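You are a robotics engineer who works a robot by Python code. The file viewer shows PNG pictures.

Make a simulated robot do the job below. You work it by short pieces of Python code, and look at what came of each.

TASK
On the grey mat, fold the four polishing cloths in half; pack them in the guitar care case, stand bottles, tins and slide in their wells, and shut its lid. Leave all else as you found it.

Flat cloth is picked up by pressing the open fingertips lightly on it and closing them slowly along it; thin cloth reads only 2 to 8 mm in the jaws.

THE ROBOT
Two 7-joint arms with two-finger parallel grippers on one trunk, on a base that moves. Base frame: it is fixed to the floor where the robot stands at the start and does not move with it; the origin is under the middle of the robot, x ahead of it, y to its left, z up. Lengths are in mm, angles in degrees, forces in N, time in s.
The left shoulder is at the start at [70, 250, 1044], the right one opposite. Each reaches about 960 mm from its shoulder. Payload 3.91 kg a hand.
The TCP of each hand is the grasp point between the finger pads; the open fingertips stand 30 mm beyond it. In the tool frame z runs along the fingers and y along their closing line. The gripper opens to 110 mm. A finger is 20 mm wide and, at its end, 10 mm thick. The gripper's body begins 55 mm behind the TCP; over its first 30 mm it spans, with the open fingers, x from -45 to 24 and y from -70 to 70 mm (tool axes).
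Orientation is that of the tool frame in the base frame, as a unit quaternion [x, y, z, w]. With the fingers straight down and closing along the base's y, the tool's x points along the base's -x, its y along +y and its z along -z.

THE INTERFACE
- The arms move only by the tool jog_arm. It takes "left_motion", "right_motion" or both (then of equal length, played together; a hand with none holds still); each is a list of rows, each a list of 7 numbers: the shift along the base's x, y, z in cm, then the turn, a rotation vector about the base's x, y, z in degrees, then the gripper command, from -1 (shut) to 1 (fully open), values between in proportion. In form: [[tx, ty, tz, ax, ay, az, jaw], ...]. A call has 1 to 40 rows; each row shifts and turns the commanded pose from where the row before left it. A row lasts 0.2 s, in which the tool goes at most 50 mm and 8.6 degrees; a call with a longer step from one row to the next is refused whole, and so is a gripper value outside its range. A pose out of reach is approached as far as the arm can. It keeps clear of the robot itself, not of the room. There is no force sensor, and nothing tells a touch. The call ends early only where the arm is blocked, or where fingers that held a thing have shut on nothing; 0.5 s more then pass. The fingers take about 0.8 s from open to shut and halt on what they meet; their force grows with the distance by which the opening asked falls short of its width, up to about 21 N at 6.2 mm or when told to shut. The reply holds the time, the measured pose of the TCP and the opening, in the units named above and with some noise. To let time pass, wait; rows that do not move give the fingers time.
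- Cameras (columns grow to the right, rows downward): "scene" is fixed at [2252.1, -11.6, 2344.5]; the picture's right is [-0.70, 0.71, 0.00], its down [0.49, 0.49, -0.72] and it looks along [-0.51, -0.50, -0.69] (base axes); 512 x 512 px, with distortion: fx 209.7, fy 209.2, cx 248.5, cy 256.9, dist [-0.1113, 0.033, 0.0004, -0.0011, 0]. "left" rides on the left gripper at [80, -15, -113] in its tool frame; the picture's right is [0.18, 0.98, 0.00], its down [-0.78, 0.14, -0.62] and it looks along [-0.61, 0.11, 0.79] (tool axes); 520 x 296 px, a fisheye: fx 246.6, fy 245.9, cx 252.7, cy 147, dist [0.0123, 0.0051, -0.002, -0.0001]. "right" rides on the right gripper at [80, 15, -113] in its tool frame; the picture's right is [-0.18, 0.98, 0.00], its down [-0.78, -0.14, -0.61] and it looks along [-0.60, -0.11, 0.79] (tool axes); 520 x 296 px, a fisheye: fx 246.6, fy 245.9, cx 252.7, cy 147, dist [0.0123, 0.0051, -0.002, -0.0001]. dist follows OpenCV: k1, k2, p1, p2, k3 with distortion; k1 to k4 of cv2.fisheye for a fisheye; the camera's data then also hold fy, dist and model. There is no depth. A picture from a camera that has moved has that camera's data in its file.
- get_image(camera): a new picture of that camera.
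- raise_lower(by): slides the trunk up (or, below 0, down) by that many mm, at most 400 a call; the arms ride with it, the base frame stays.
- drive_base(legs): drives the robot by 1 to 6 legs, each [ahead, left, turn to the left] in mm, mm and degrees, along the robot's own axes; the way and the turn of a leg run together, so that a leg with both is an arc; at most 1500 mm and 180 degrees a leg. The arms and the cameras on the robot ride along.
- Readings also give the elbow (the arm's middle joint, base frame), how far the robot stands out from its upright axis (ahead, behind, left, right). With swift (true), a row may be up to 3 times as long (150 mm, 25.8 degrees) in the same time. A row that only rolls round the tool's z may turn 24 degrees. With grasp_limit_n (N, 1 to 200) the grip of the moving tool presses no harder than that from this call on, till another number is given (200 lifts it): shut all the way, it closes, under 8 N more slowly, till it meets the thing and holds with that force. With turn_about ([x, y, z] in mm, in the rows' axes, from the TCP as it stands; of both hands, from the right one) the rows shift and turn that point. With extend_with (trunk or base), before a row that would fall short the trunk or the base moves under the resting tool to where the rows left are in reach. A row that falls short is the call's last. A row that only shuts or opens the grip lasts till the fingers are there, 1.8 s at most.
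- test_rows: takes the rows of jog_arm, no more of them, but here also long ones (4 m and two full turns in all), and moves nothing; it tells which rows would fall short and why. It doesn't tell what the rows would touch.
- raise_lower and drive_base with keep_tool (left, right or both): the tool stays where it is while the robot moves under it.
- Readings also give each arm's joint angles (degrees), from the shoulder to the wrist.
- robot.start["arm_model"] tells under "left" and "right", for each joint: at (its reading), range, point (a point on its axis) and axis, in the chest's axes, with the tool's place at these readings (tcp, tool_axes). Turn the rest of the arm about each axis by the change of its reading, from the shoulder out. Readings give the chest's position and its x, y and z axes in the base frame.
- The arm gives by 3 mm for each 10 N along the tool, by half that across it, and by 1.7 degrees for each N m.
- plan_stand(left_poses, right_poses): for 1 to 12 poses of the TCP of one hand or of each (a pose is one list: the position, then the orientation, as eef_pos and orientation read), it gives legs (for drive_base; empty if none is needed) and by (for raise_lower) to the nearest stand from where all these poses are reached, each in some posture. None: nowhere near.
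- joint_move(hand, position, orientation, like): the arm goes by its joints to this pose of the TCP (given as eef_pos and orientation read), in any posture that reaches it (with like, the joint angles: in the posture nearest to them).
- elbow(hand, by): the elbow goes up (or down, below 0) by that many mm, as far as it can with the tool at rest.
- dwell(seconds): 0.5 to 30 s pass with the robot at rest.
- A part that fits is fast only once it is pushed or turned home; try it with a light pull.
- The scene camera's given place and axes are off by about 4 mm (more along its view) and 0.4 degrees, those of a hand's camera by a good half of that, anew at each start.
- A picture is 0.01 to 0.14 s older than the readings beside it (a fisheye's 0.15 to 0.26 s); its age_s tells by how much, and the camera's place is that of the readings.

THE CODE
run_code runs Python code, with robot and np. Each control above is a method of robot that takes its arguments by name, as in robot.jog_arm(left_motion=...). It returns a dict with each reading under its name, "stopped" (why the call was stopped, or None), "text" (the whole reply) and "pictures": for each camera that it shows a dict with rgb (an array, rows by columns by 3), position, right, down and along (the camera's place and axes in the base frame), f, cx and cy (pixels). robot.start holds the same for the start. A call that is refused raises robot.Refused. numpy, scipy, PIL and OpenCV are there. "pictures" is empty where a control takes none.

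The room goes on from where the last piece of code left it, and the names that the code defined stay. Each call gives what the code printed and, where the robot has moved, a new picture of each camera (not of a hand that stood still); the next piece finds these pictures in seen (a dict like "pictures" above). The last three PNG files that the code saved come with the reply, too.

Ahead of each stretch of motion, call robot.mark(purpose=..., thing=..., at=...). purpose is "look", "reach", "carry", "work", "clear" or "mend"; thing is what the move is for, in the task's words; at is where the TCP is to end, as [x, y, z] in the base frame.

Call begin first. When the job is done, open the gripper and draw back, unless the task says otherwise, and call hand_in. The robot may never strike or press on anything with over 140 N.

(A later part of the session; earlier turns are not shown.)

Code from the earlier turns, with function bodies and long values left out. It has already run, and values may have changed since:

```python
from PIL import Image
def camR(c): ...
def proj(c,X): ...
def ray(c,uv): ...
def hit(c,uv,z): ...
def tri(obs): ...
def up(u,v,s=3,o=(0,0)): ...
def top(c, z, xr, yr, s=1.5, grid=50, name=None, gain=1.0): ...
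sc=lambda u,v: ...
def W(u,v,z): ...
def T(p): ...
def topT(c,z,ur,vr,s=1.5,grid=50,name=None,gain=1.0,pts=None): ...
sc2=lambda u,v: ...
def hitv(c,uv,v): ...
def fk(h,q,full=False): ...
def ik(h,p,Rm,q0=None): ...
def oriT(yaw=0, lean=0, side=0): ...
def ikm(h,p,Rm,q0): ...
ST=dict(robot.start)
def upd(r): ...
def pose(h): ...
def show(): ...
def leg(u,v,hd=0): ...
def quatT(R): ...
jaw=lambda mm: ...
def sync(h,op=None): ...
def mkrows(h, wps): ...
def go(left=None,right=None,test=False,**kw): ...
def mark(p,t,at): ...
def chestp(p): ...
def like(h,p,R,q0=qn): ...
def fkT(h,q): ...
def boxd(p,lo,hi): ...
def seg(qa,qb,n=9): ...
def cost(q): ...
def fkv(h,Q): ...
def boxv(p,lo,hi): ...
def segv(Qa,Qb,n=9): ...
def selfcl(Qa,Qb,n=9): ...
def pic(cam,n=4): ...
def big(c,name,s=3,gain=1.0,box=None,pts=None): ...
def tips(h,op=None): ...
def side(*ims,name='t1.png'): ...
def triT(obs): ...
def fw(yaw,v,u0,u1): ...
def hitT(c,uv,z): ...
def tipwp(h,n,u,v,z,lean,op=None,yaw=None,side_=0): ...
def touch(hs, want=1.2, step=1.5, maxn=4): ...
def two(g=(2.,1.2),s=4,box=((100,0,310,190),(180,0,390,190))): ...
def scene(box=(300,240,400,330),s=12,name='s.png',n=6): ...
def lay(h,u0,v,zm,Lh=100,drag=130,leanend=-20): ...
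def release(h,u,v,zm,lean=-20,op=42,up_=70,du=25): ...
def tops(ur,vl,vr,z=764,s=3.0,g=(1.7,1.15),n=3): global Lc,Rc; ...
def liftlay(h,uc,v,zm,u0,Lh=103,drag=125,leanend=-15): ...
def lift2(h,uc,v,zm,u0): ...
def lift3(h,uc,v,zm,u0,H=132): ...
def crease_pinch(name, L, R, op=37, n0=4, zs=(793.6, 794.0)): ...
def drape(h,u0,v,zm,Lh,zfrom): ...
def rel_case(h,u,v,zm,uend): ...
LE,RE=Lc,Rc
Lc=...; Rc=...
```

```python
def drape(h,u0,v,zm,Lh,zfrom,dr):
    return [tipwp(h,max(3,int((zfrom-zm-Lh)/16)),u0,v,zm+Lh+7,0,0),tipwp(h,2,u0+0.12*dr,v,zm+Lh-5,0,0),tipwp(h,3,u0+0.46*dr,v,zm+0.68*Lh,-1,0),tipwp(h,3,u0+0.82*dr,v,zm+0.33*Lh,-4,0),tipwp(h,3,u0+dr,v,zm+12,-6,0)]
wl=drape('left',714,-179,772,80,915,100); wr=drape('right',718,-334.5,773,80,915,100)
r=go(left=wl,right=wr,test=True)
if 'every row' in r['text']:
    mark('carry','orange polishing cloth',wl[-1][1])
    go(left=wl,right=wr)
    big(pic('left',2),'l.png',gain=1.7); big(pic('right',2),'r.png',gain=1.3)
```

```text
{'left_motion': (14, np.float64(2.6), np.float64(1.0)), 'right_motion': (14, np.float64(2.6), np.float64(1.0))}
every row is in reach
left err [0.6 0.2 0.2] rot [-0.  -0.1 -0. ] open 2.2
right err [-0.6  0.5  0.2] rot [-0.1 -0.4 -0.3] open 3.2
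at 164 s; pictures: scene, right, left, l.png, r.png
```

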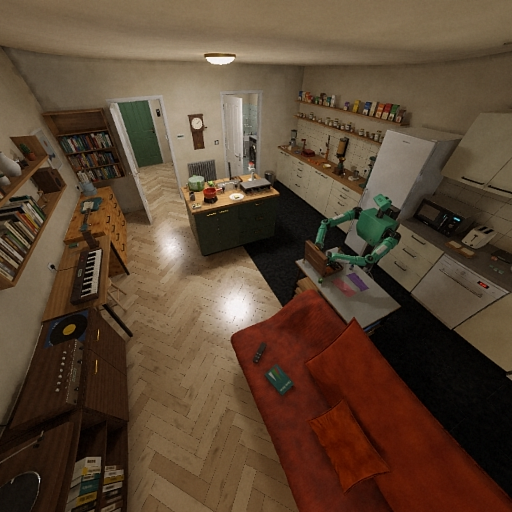

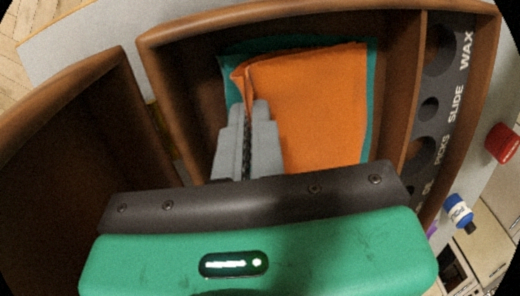

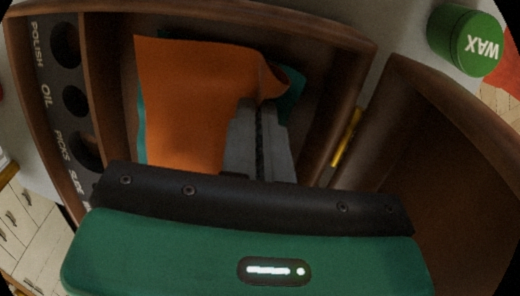

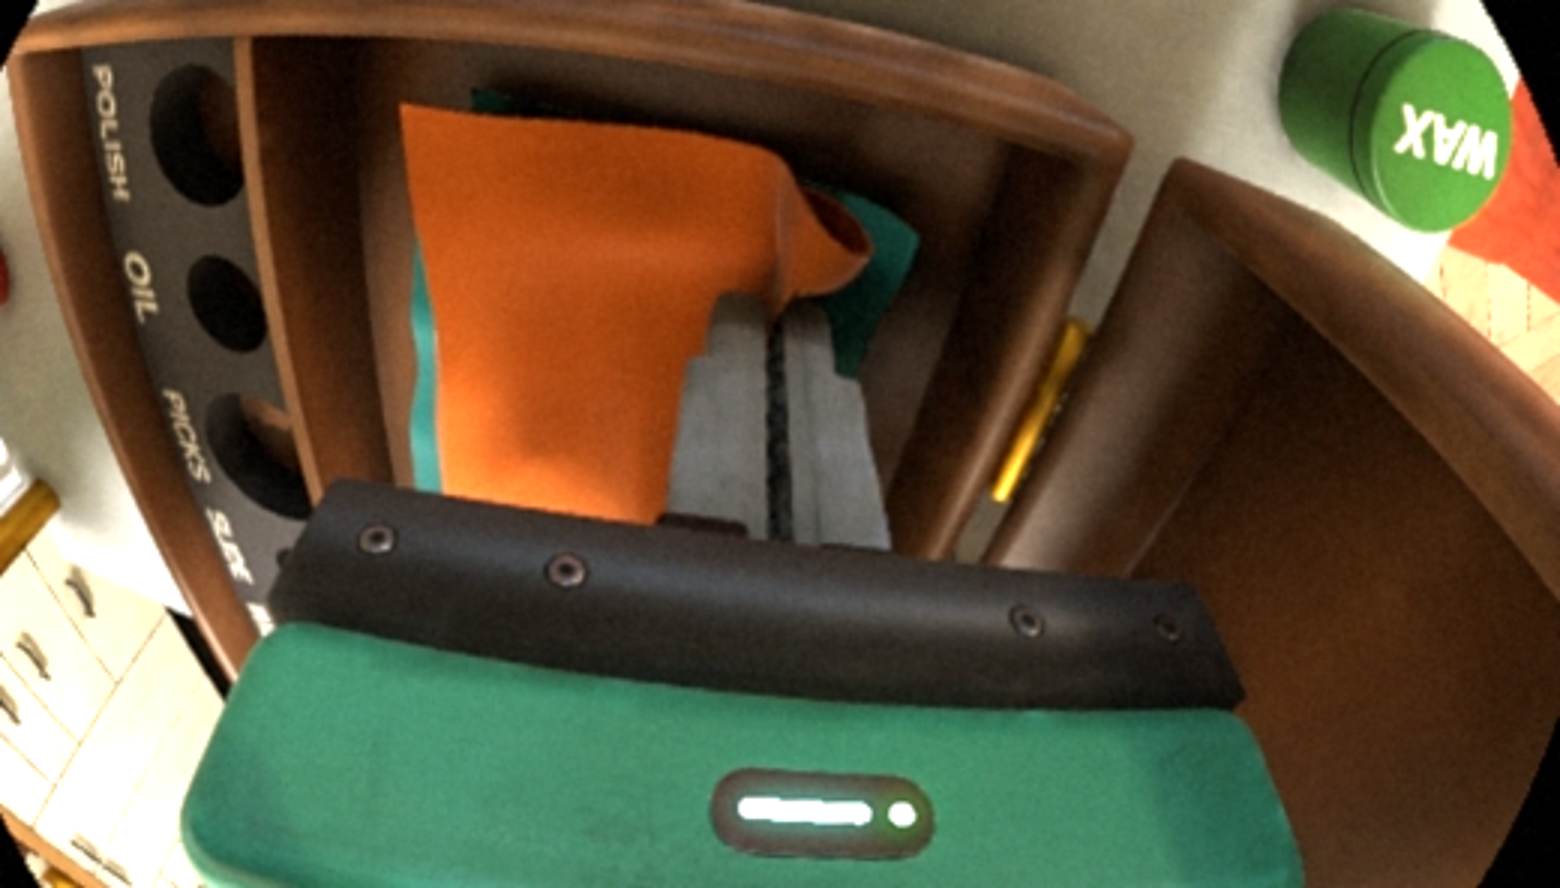

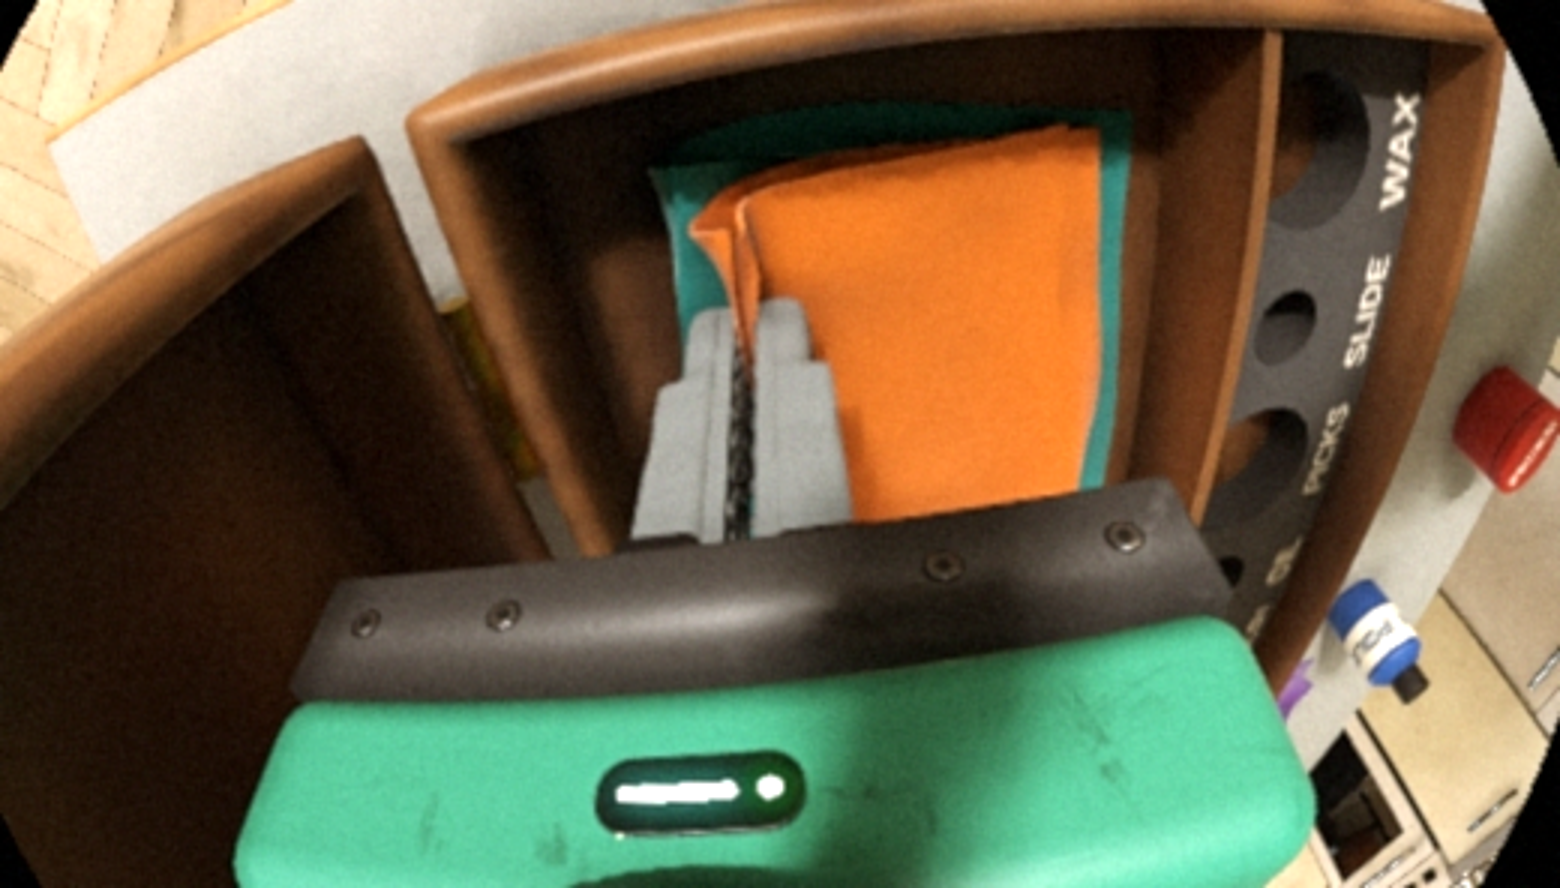

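```python
Lc=pic('left',12)
a=Lc['rgb'].astype(float)[10:180,110:320]; a=np.clip((a/255)**0.6*330,0,255).astype(np.uint8)
Image.fromarray(a).resize((1470,1190),Image.BICUBIC).save('l.png')
```

```text
at 164 s; pictures: l.png
```

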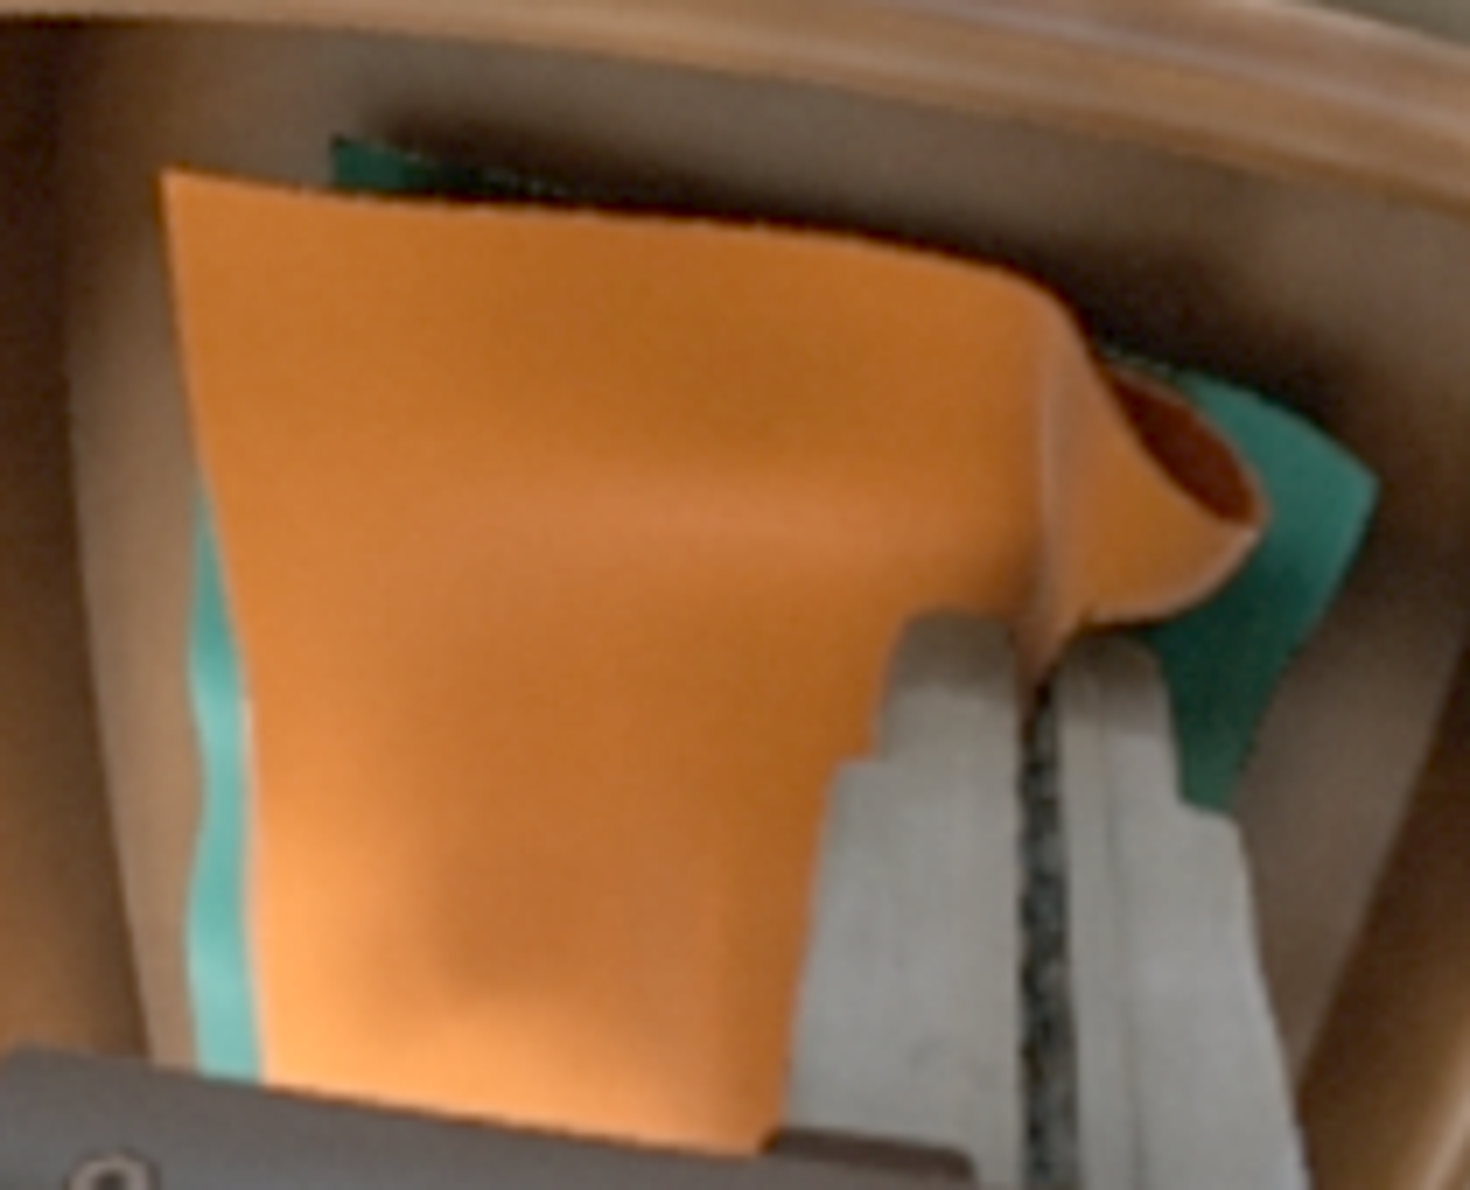

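```python
wl=rel_case('left',814,-179,773,760); wr=rel_case('right',818,-334.5,774,764)
mark('clear','orange polishing cloth',wl[-1][1])
go(left=wl,right=wr); show()
tops((680,890),(-330,-90),(-420,-180),z=776,s=3.2,g=(1.8,1.3))
big(Lc,'l.png',s=6,gain=2.0,box=(180,0,380,180));
```

```text
left err [ 0.4  0.4 -0.6] rot [0.2 0.  0.1] open 35.8
right err [-0.2  0.5 -0.2] rot [ 0.1 -0.1 -0.2] open 36.8
left [ 760.4 -178.6  904.4] z [-0.001  0.003 -1.   ] x [-0.  1.  0.] open 35.8 q [80, 22, -78, 80, -101, 96, 147] elb [ 535.6  117.9 1062. ]
right [ 763.8 -334.   904.8] z [ 0.001  0.002 -1.   ] x [-0. -1. -0.] open 36.8 q [81, 20, -79, 79, -100, 95, 147] elb [ 541.6 -633.  1066. ]
base [  95.5 -261.4] 0.2 chest z 1124.2 t 167.1
at 167 s; pictures: scene, right, left, t1.png, l.png
```

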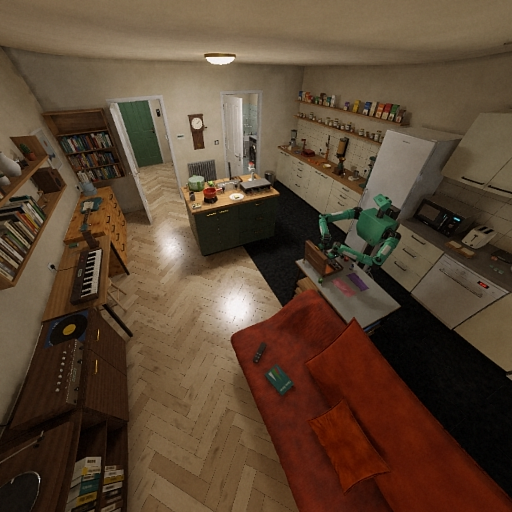

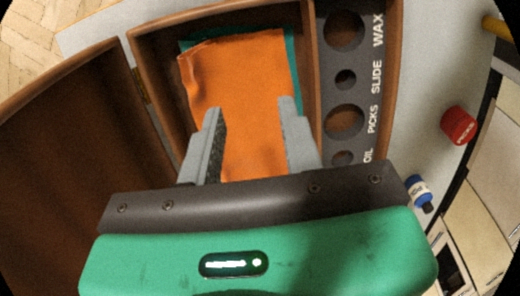

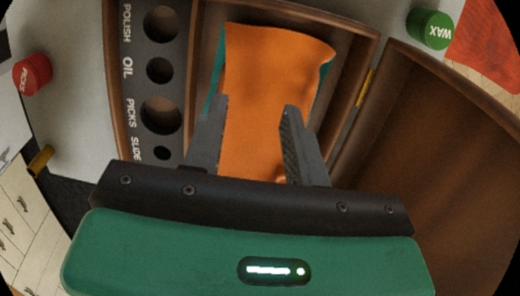

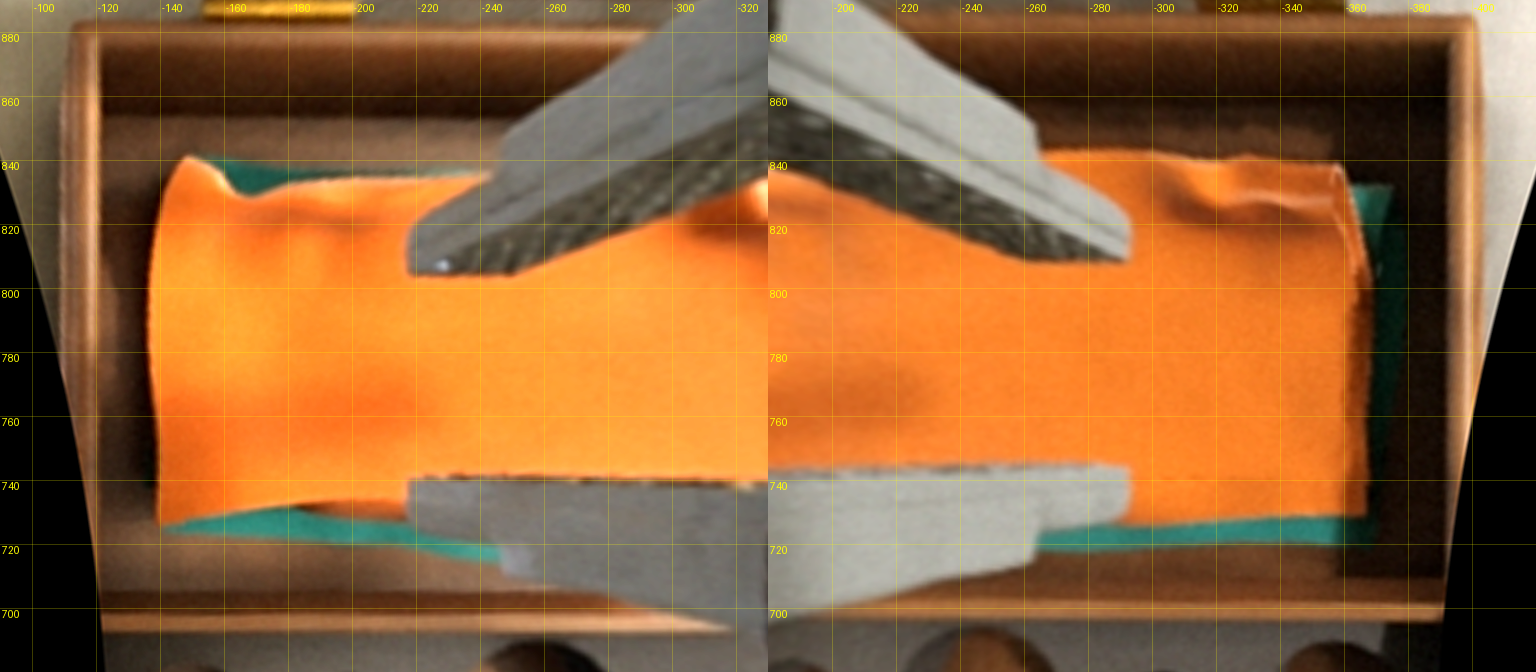

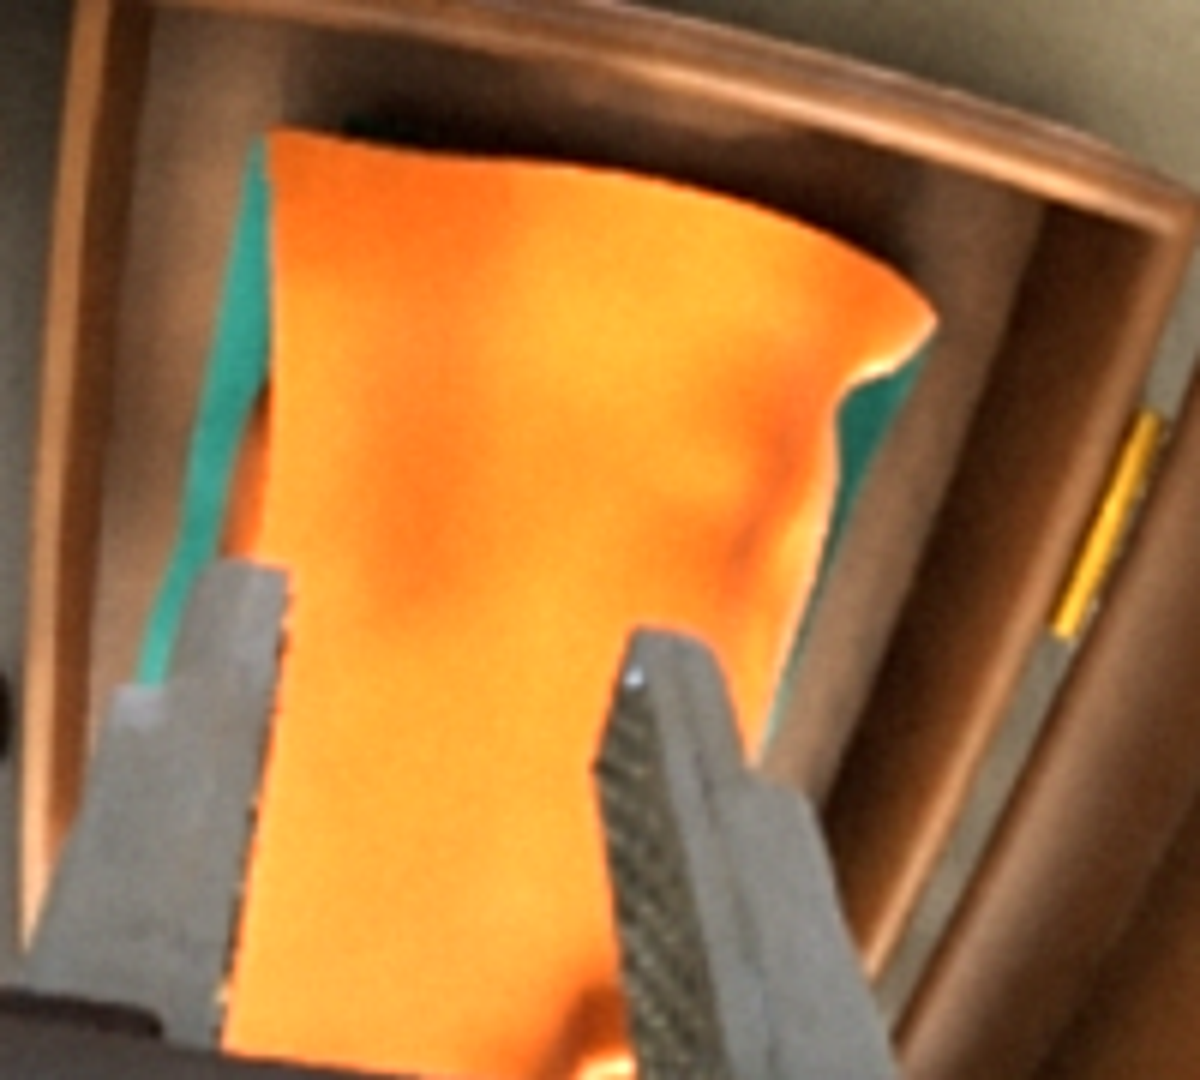

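```python
Lo=pic('left',16)
a=topT(Lo,776,(700,870),(-260,-100),s=5,grid=0); a=np.array(a).astype(float); a=np.clip((a/255)**0.55*320,0,255).astype(np.uint8)
b=topT(LE,771,(700,870),(-260,-100),s=5,grid=0); b=np.array(b).astype(float); b=np.clip((b/255)**0.55*320,0,255).astype(np.uint8)
side(Image.fromarray(a),Image.fromarray(b))
Ro=pic('right',8); topT(Ro,776,(700,870),(-400,-140),s=4,gain=1.3,grid=20,name='t0.png')
scene(box=(305,250,350,285),s=28,n=12);
```

```text
at 167 s; pictures: t1.png, t0.png, s.png
```

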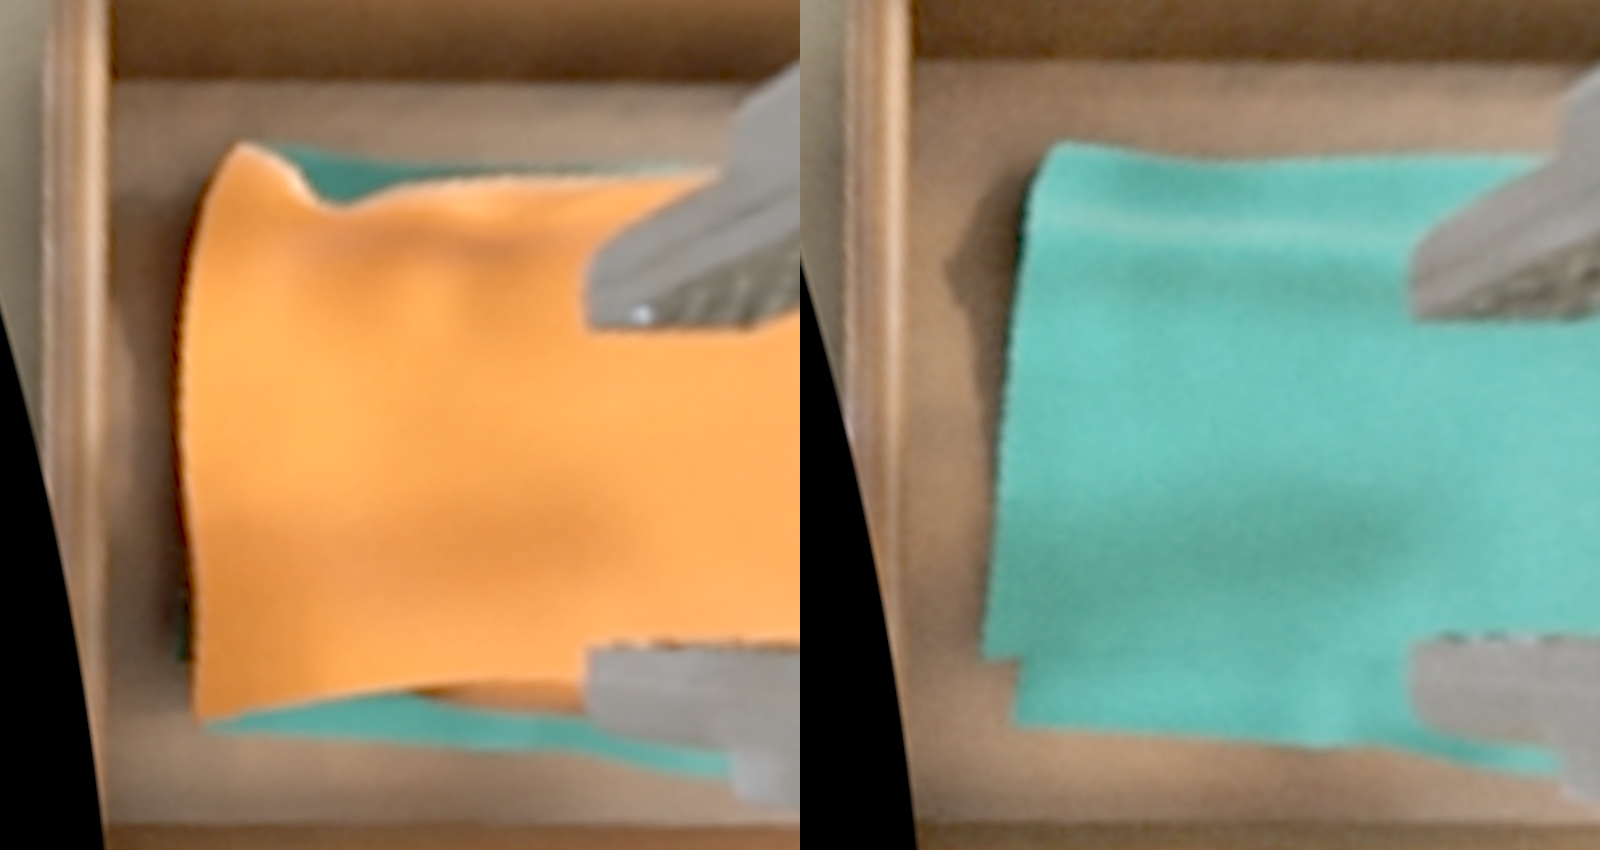

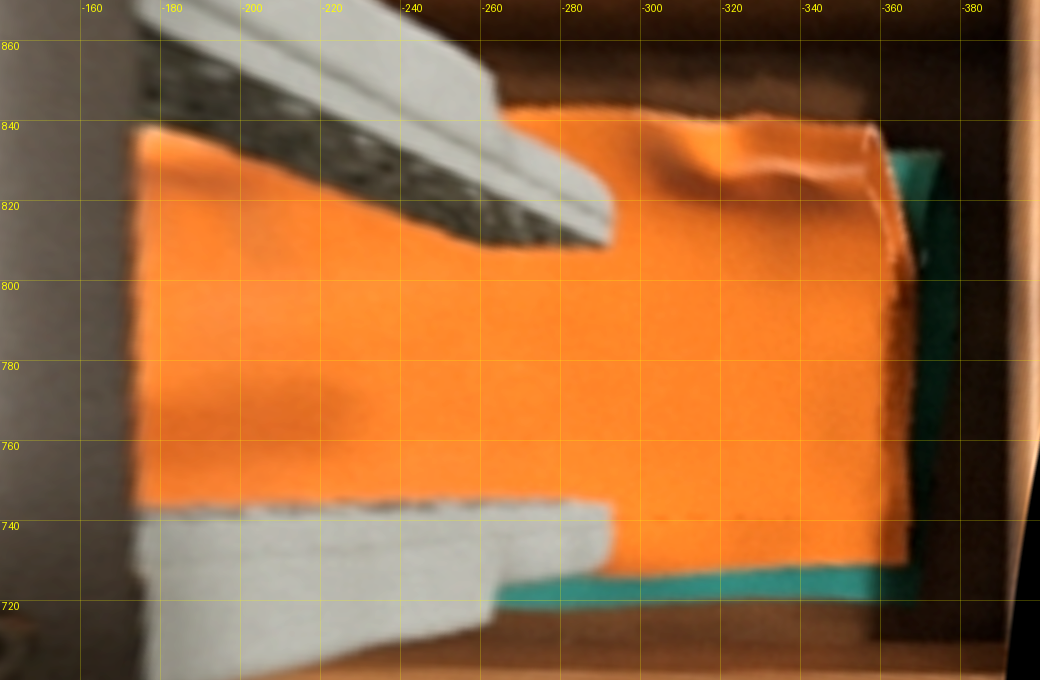

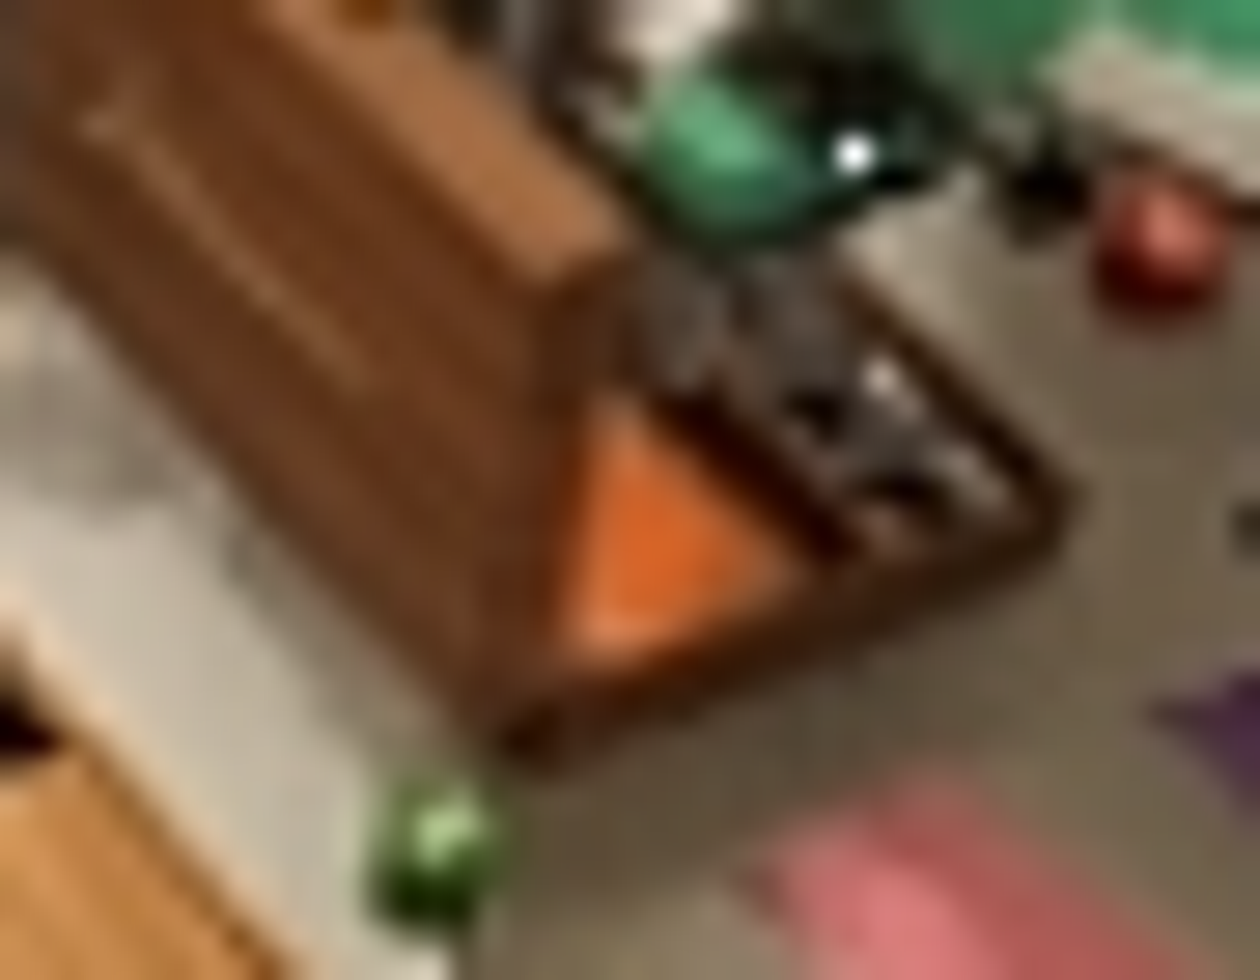

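```python
mark('look','orange polishing cloth',(745,-95,858))
go(left=[(5,(745,-92,858),None,80)])
Lk=pic('left',16)
a=Lk['rgb'].astype(float)[60:190,170:350]; a=np.clip((a/255)**0.55*330,0,255).astype(np.uint8)
Image.fromarray(a).resize((1440,1040),Image.BICUBIC).save('l.png')
```

```text
left err [ 0.1  0.6 -1. ] rot [-0.2 -0.1  0.1] open 79.7
at 169 s; pictures: scene, left, l.png
```

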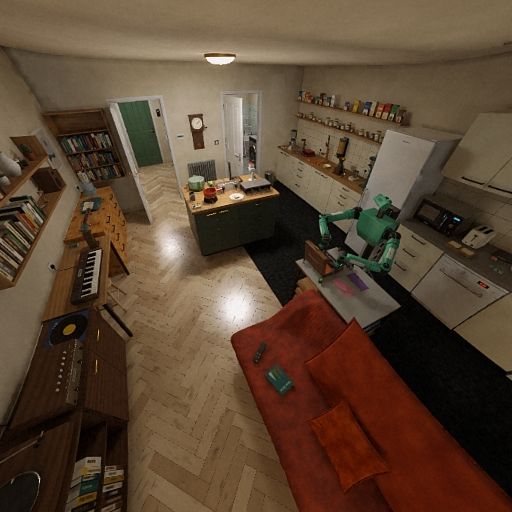

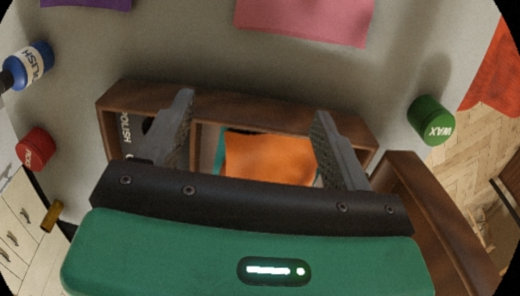

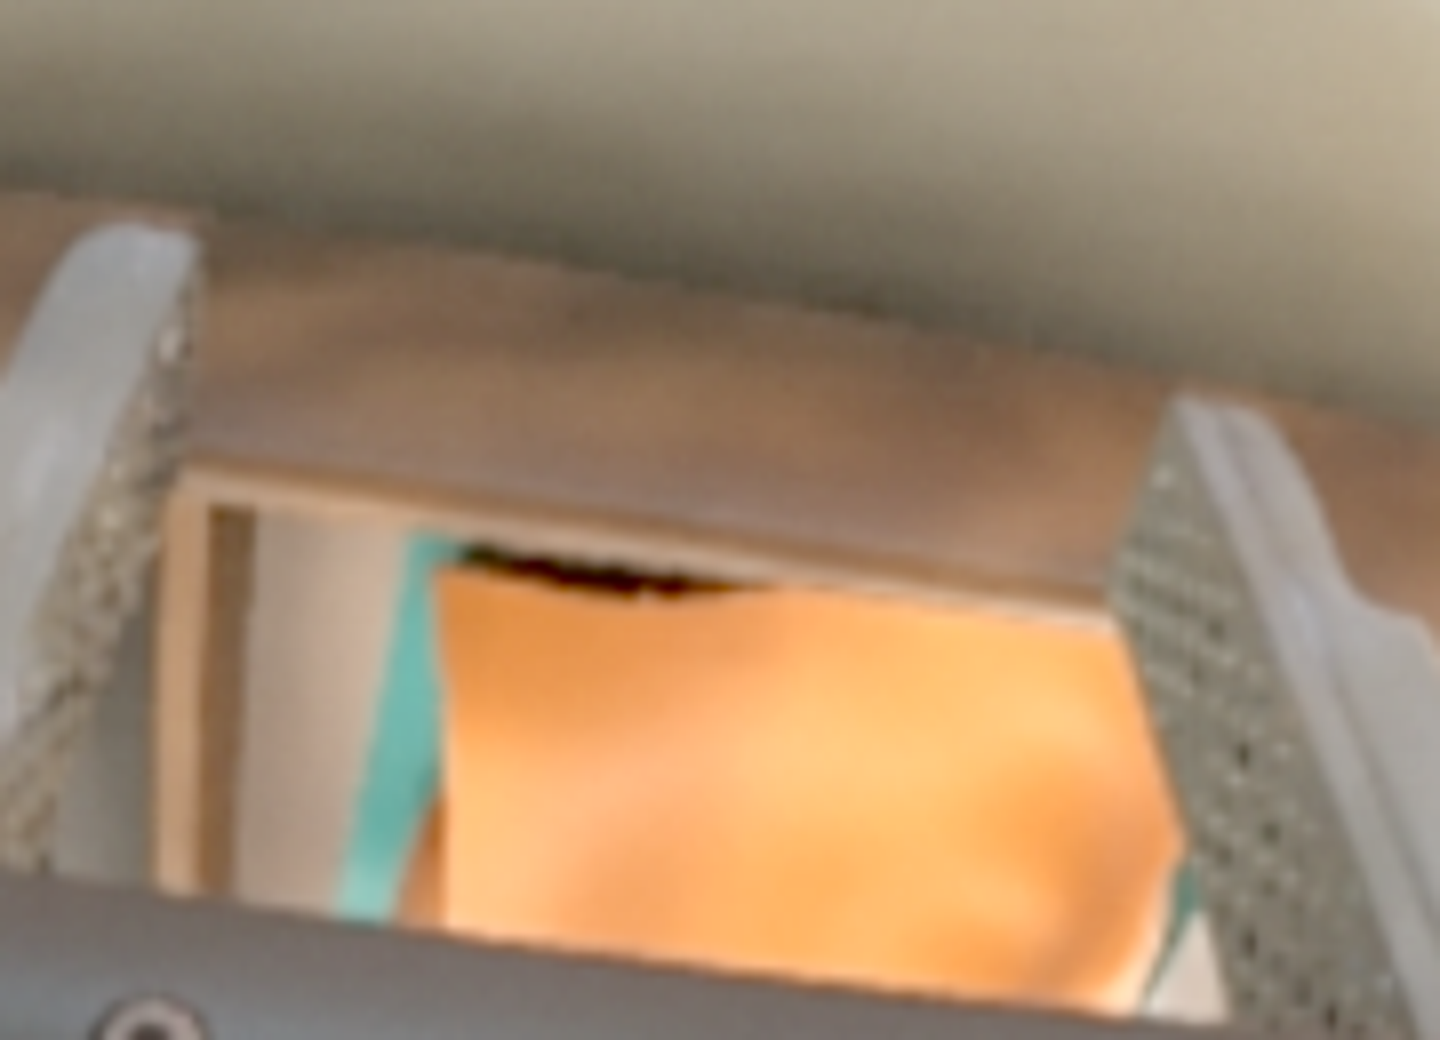

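```python
print('corner',triT([(Lk,up(432,568,8,(170,60))),(Lo,up(268,128,6,(180,0)))]))
# edge profile: intersect rays of one view with the edge curve of the other
def edge_pts(c,cols,r0,r1):
    a=c['rgb'].astype(float); m=(a[...,0]-a[...,2]*1.0); out=[]
    for x in cols:
        col=m[r0:r1,x]; thr=0.55*np.percentile(col,85); i=np.argmax(col>thr)
        out.append((x,r0+i-1+(thr-col[i-1])/(col[i]-col[i-1])))
    return np.array(out)
e0=edge_pts(Lo,range(227,330,2),15,75); e1=edge_pts(Lk,range(226,275,3),128,160)
for p in e1:
    best=min(((np.linalg.norm(e0i-proj(Lo,hit(Lk,p,z))[0]),z) for z in np.arange(765,810,.5) for e0i in [np.array([proj(Lo,hit(Lk,p,z))[0][0],np.interp(proj(Lo,hit(Lk,p,z))[0][0],e0[:,0],e0[:,1])])]))
    print(hitT(Lk,p,best[1]))
```

```text
corner (array([ 727. , -137. ,  788.6]), [0.2, 0.1])
[ 729.4 -137.7  787.5]
[ 732.2 -137.5  788.5]
[ 734.9 -137.4  788.5]
[ 737.6 -137.7  788. ]
[ 740.3 -137.6  788.5]
[ 743.  -137.4  789. ]
[ 745.8 -137.4  789. ]
[ 748.5 -137.3  789. ]
[ 751.2 -137.4  788. ]
[ 753.9 -137.1  788. ]
[ 756.7 -137.3  786.5]
[ 759.5 -137.1  785.5]
[ 762.3 -136.8  784.5]
[ 765.1 -136.6  783.5]
[ 768.  -136.7  782. ]
[ 770.9 -136.5  782. ]
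[ 773.6 -136.   782.5]
at 169 s; pictures: none, as the robot has not moved
```

```python
mark('reach','pink polishing cloth',(800,152,810))
r=upd(robot.drive_base(legs=[leg(88,10,0)])); sync('left'); sync('right'); show()
tops((670,870),(-20,220),(-80,160),z=766,s=3.2,g=(1.5,1.05))
```

```text
left [740.6 175.  857. ] z [ 0.003 -0.002 -1.   ] x [ 0.01  1.   -0.  ] open 79.7 q [75, 33, -79, 87, -103, 92, 142] elb [ 496.2  457.4 1040. ]
right [757.2 -68.1 905.4] z [-0.003 -0.001 -1.   ] x [-0.01 -1.    0.  ] open 36.8 q [81, 20, -79, 78, -100, 95, 147] elb [ 531.9 -364.4 1066.1]
base [84.5  8.6] -0.4 chest z 1124.2 t 170.9
at 171 s; pictures: scene, right, left, t1.png
```

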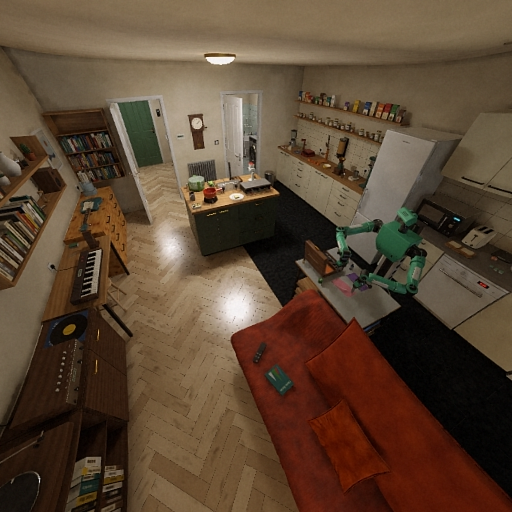

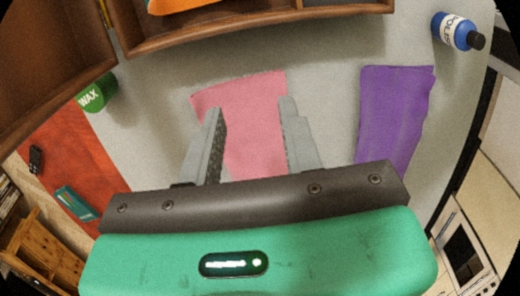

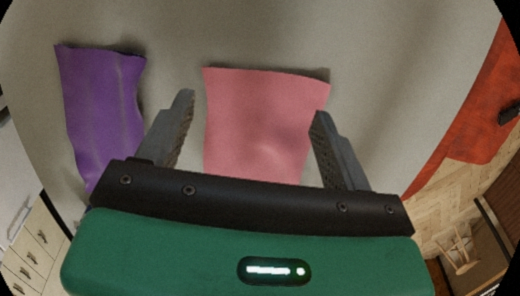

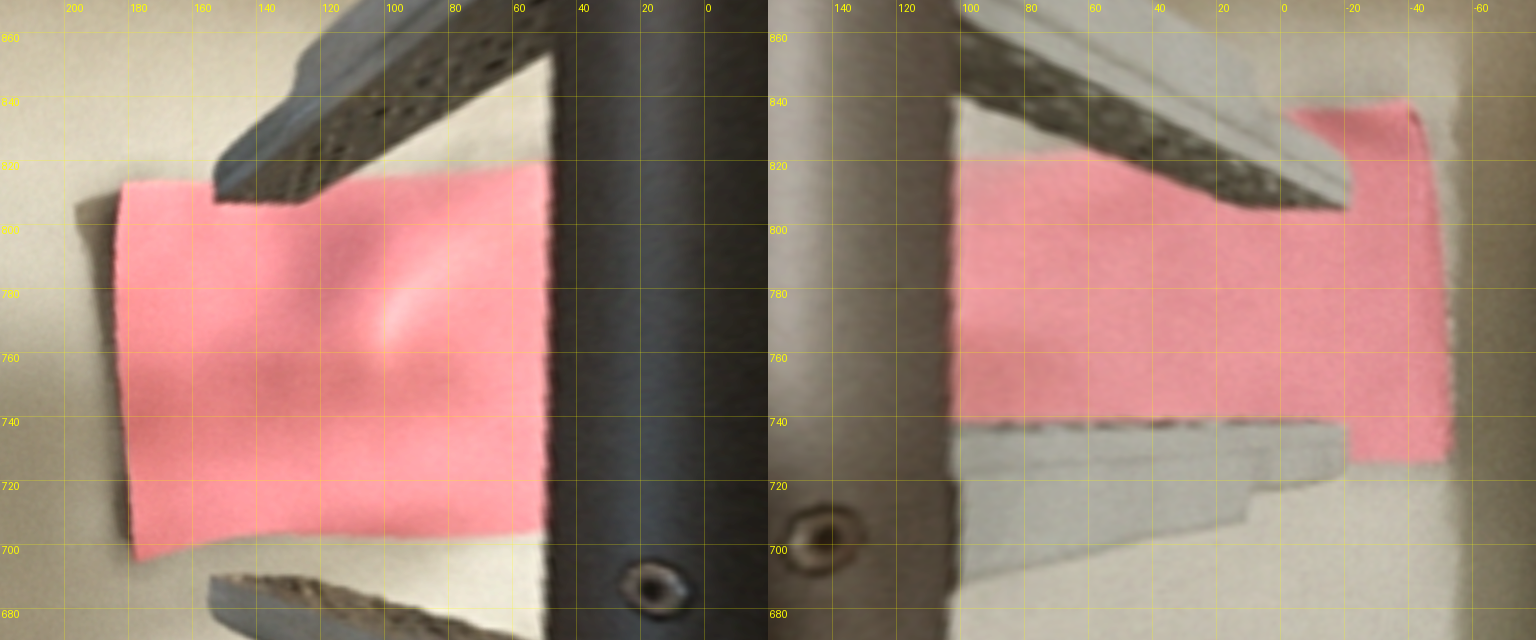

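```python
crease_pinch('pink polishing cloth',(813,154,-2),(835,-15,-2),n0=6,zs=(792.8,793.8),op=35)
two(g=(1.6,1.1),box=((100,0,310,190),(190,0,400,190)))
```

```text
left err [-0.1 -0.8  2.2] rot [-0.1 -0.1  0. ] open 34.6
right err [-0.1 -0.4  1.6] rot [-0.1 -0.1 -0.1] open 33.9
left err [ 1.1 -1.3  2.8] rot [-0.1 -0.1 -0.1] open 2.6
right err [1.6 0.3 2.3] rot [ 0.4 -0.5  0.1] open 3.8
[780.8 154.  792.8] [802.8 -15.  793.8]
at 180 s; pictures: scene, right, left, t1.png
```

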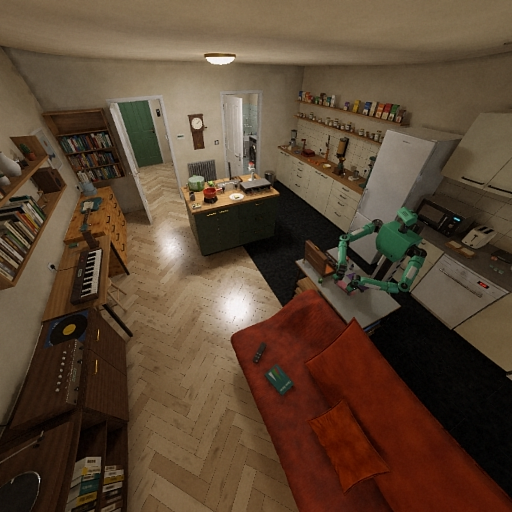

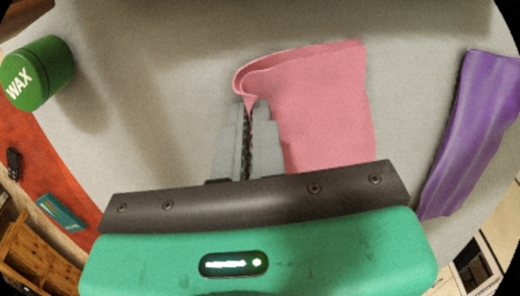

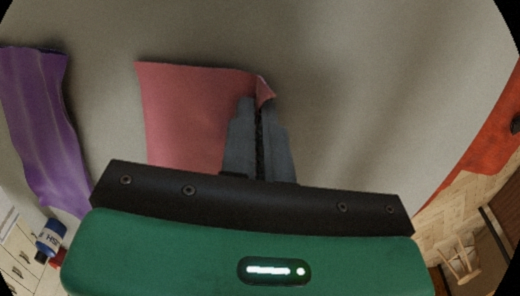

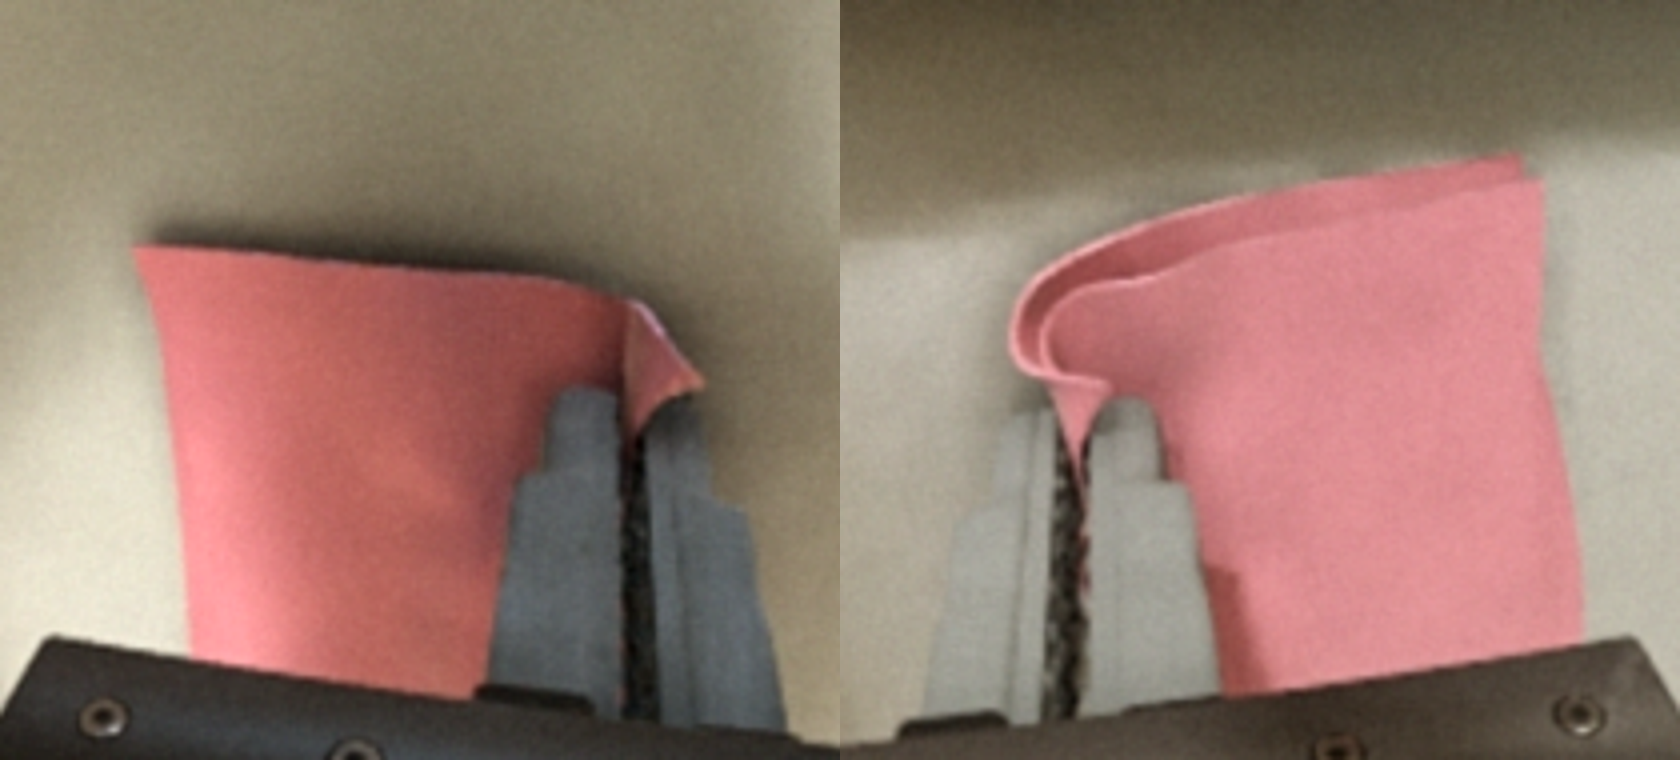

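```python
mark('carry','pink polishing cloth',(690,-172,945))
go(left=[tipwp('left',4,748,154,820,0,0),tipwp('left',6,692,154,915,0,0)],right=[tipwp('right',4,763,-16,821,0,0),tipwp('right',6,696,-17,916,0,0)])
if min(ST['left_opening'],ST['right_opening'])>1.5:
    r=upd(robot.drive_base(legs=[leg(92,-316,-0.4)])); sync('left'); sync('right'); show()
    Lc=pic('left',1); Rc=pic('right',1)
    side(topT(Lc,809,(590,920),(-330,-60),s=2.8,gain=1.6,grid=20),topT(Rc,809,(590,920),(-450,-180),s=2.8,gain=1.3,grid=20))
```

```text
left err [ 0.5 -0.9  0.5] rot [-0.2  0.3  0. ] open 2.6
right err [-0.  -0.3 -0.4] rot [ 0.1 -0.3  0.1] open 2.9
left [ 699.7 -167.5  945.2] z [ 0.001 -0.003 -1.   ] x [-0.  1. -0.] open 2.6 q [80, 34, -75, 97, -97, 101, 152] elb [ 505.   144.4 1072. ]
right [ 703.5 -337.6  945.3] z [ 0.004  0.002 -1.   ] x [ 0. -1. -0.] open 2.9 q [82, 18, -78, 88, -98, 100, 158] elb [ 545.2 -670.3 1078.9]
base [  93.5 -310.7] -0.5 chest z 1124.2 t 185.1
at 185 s; pictures: scene, right, left, t1.png
```

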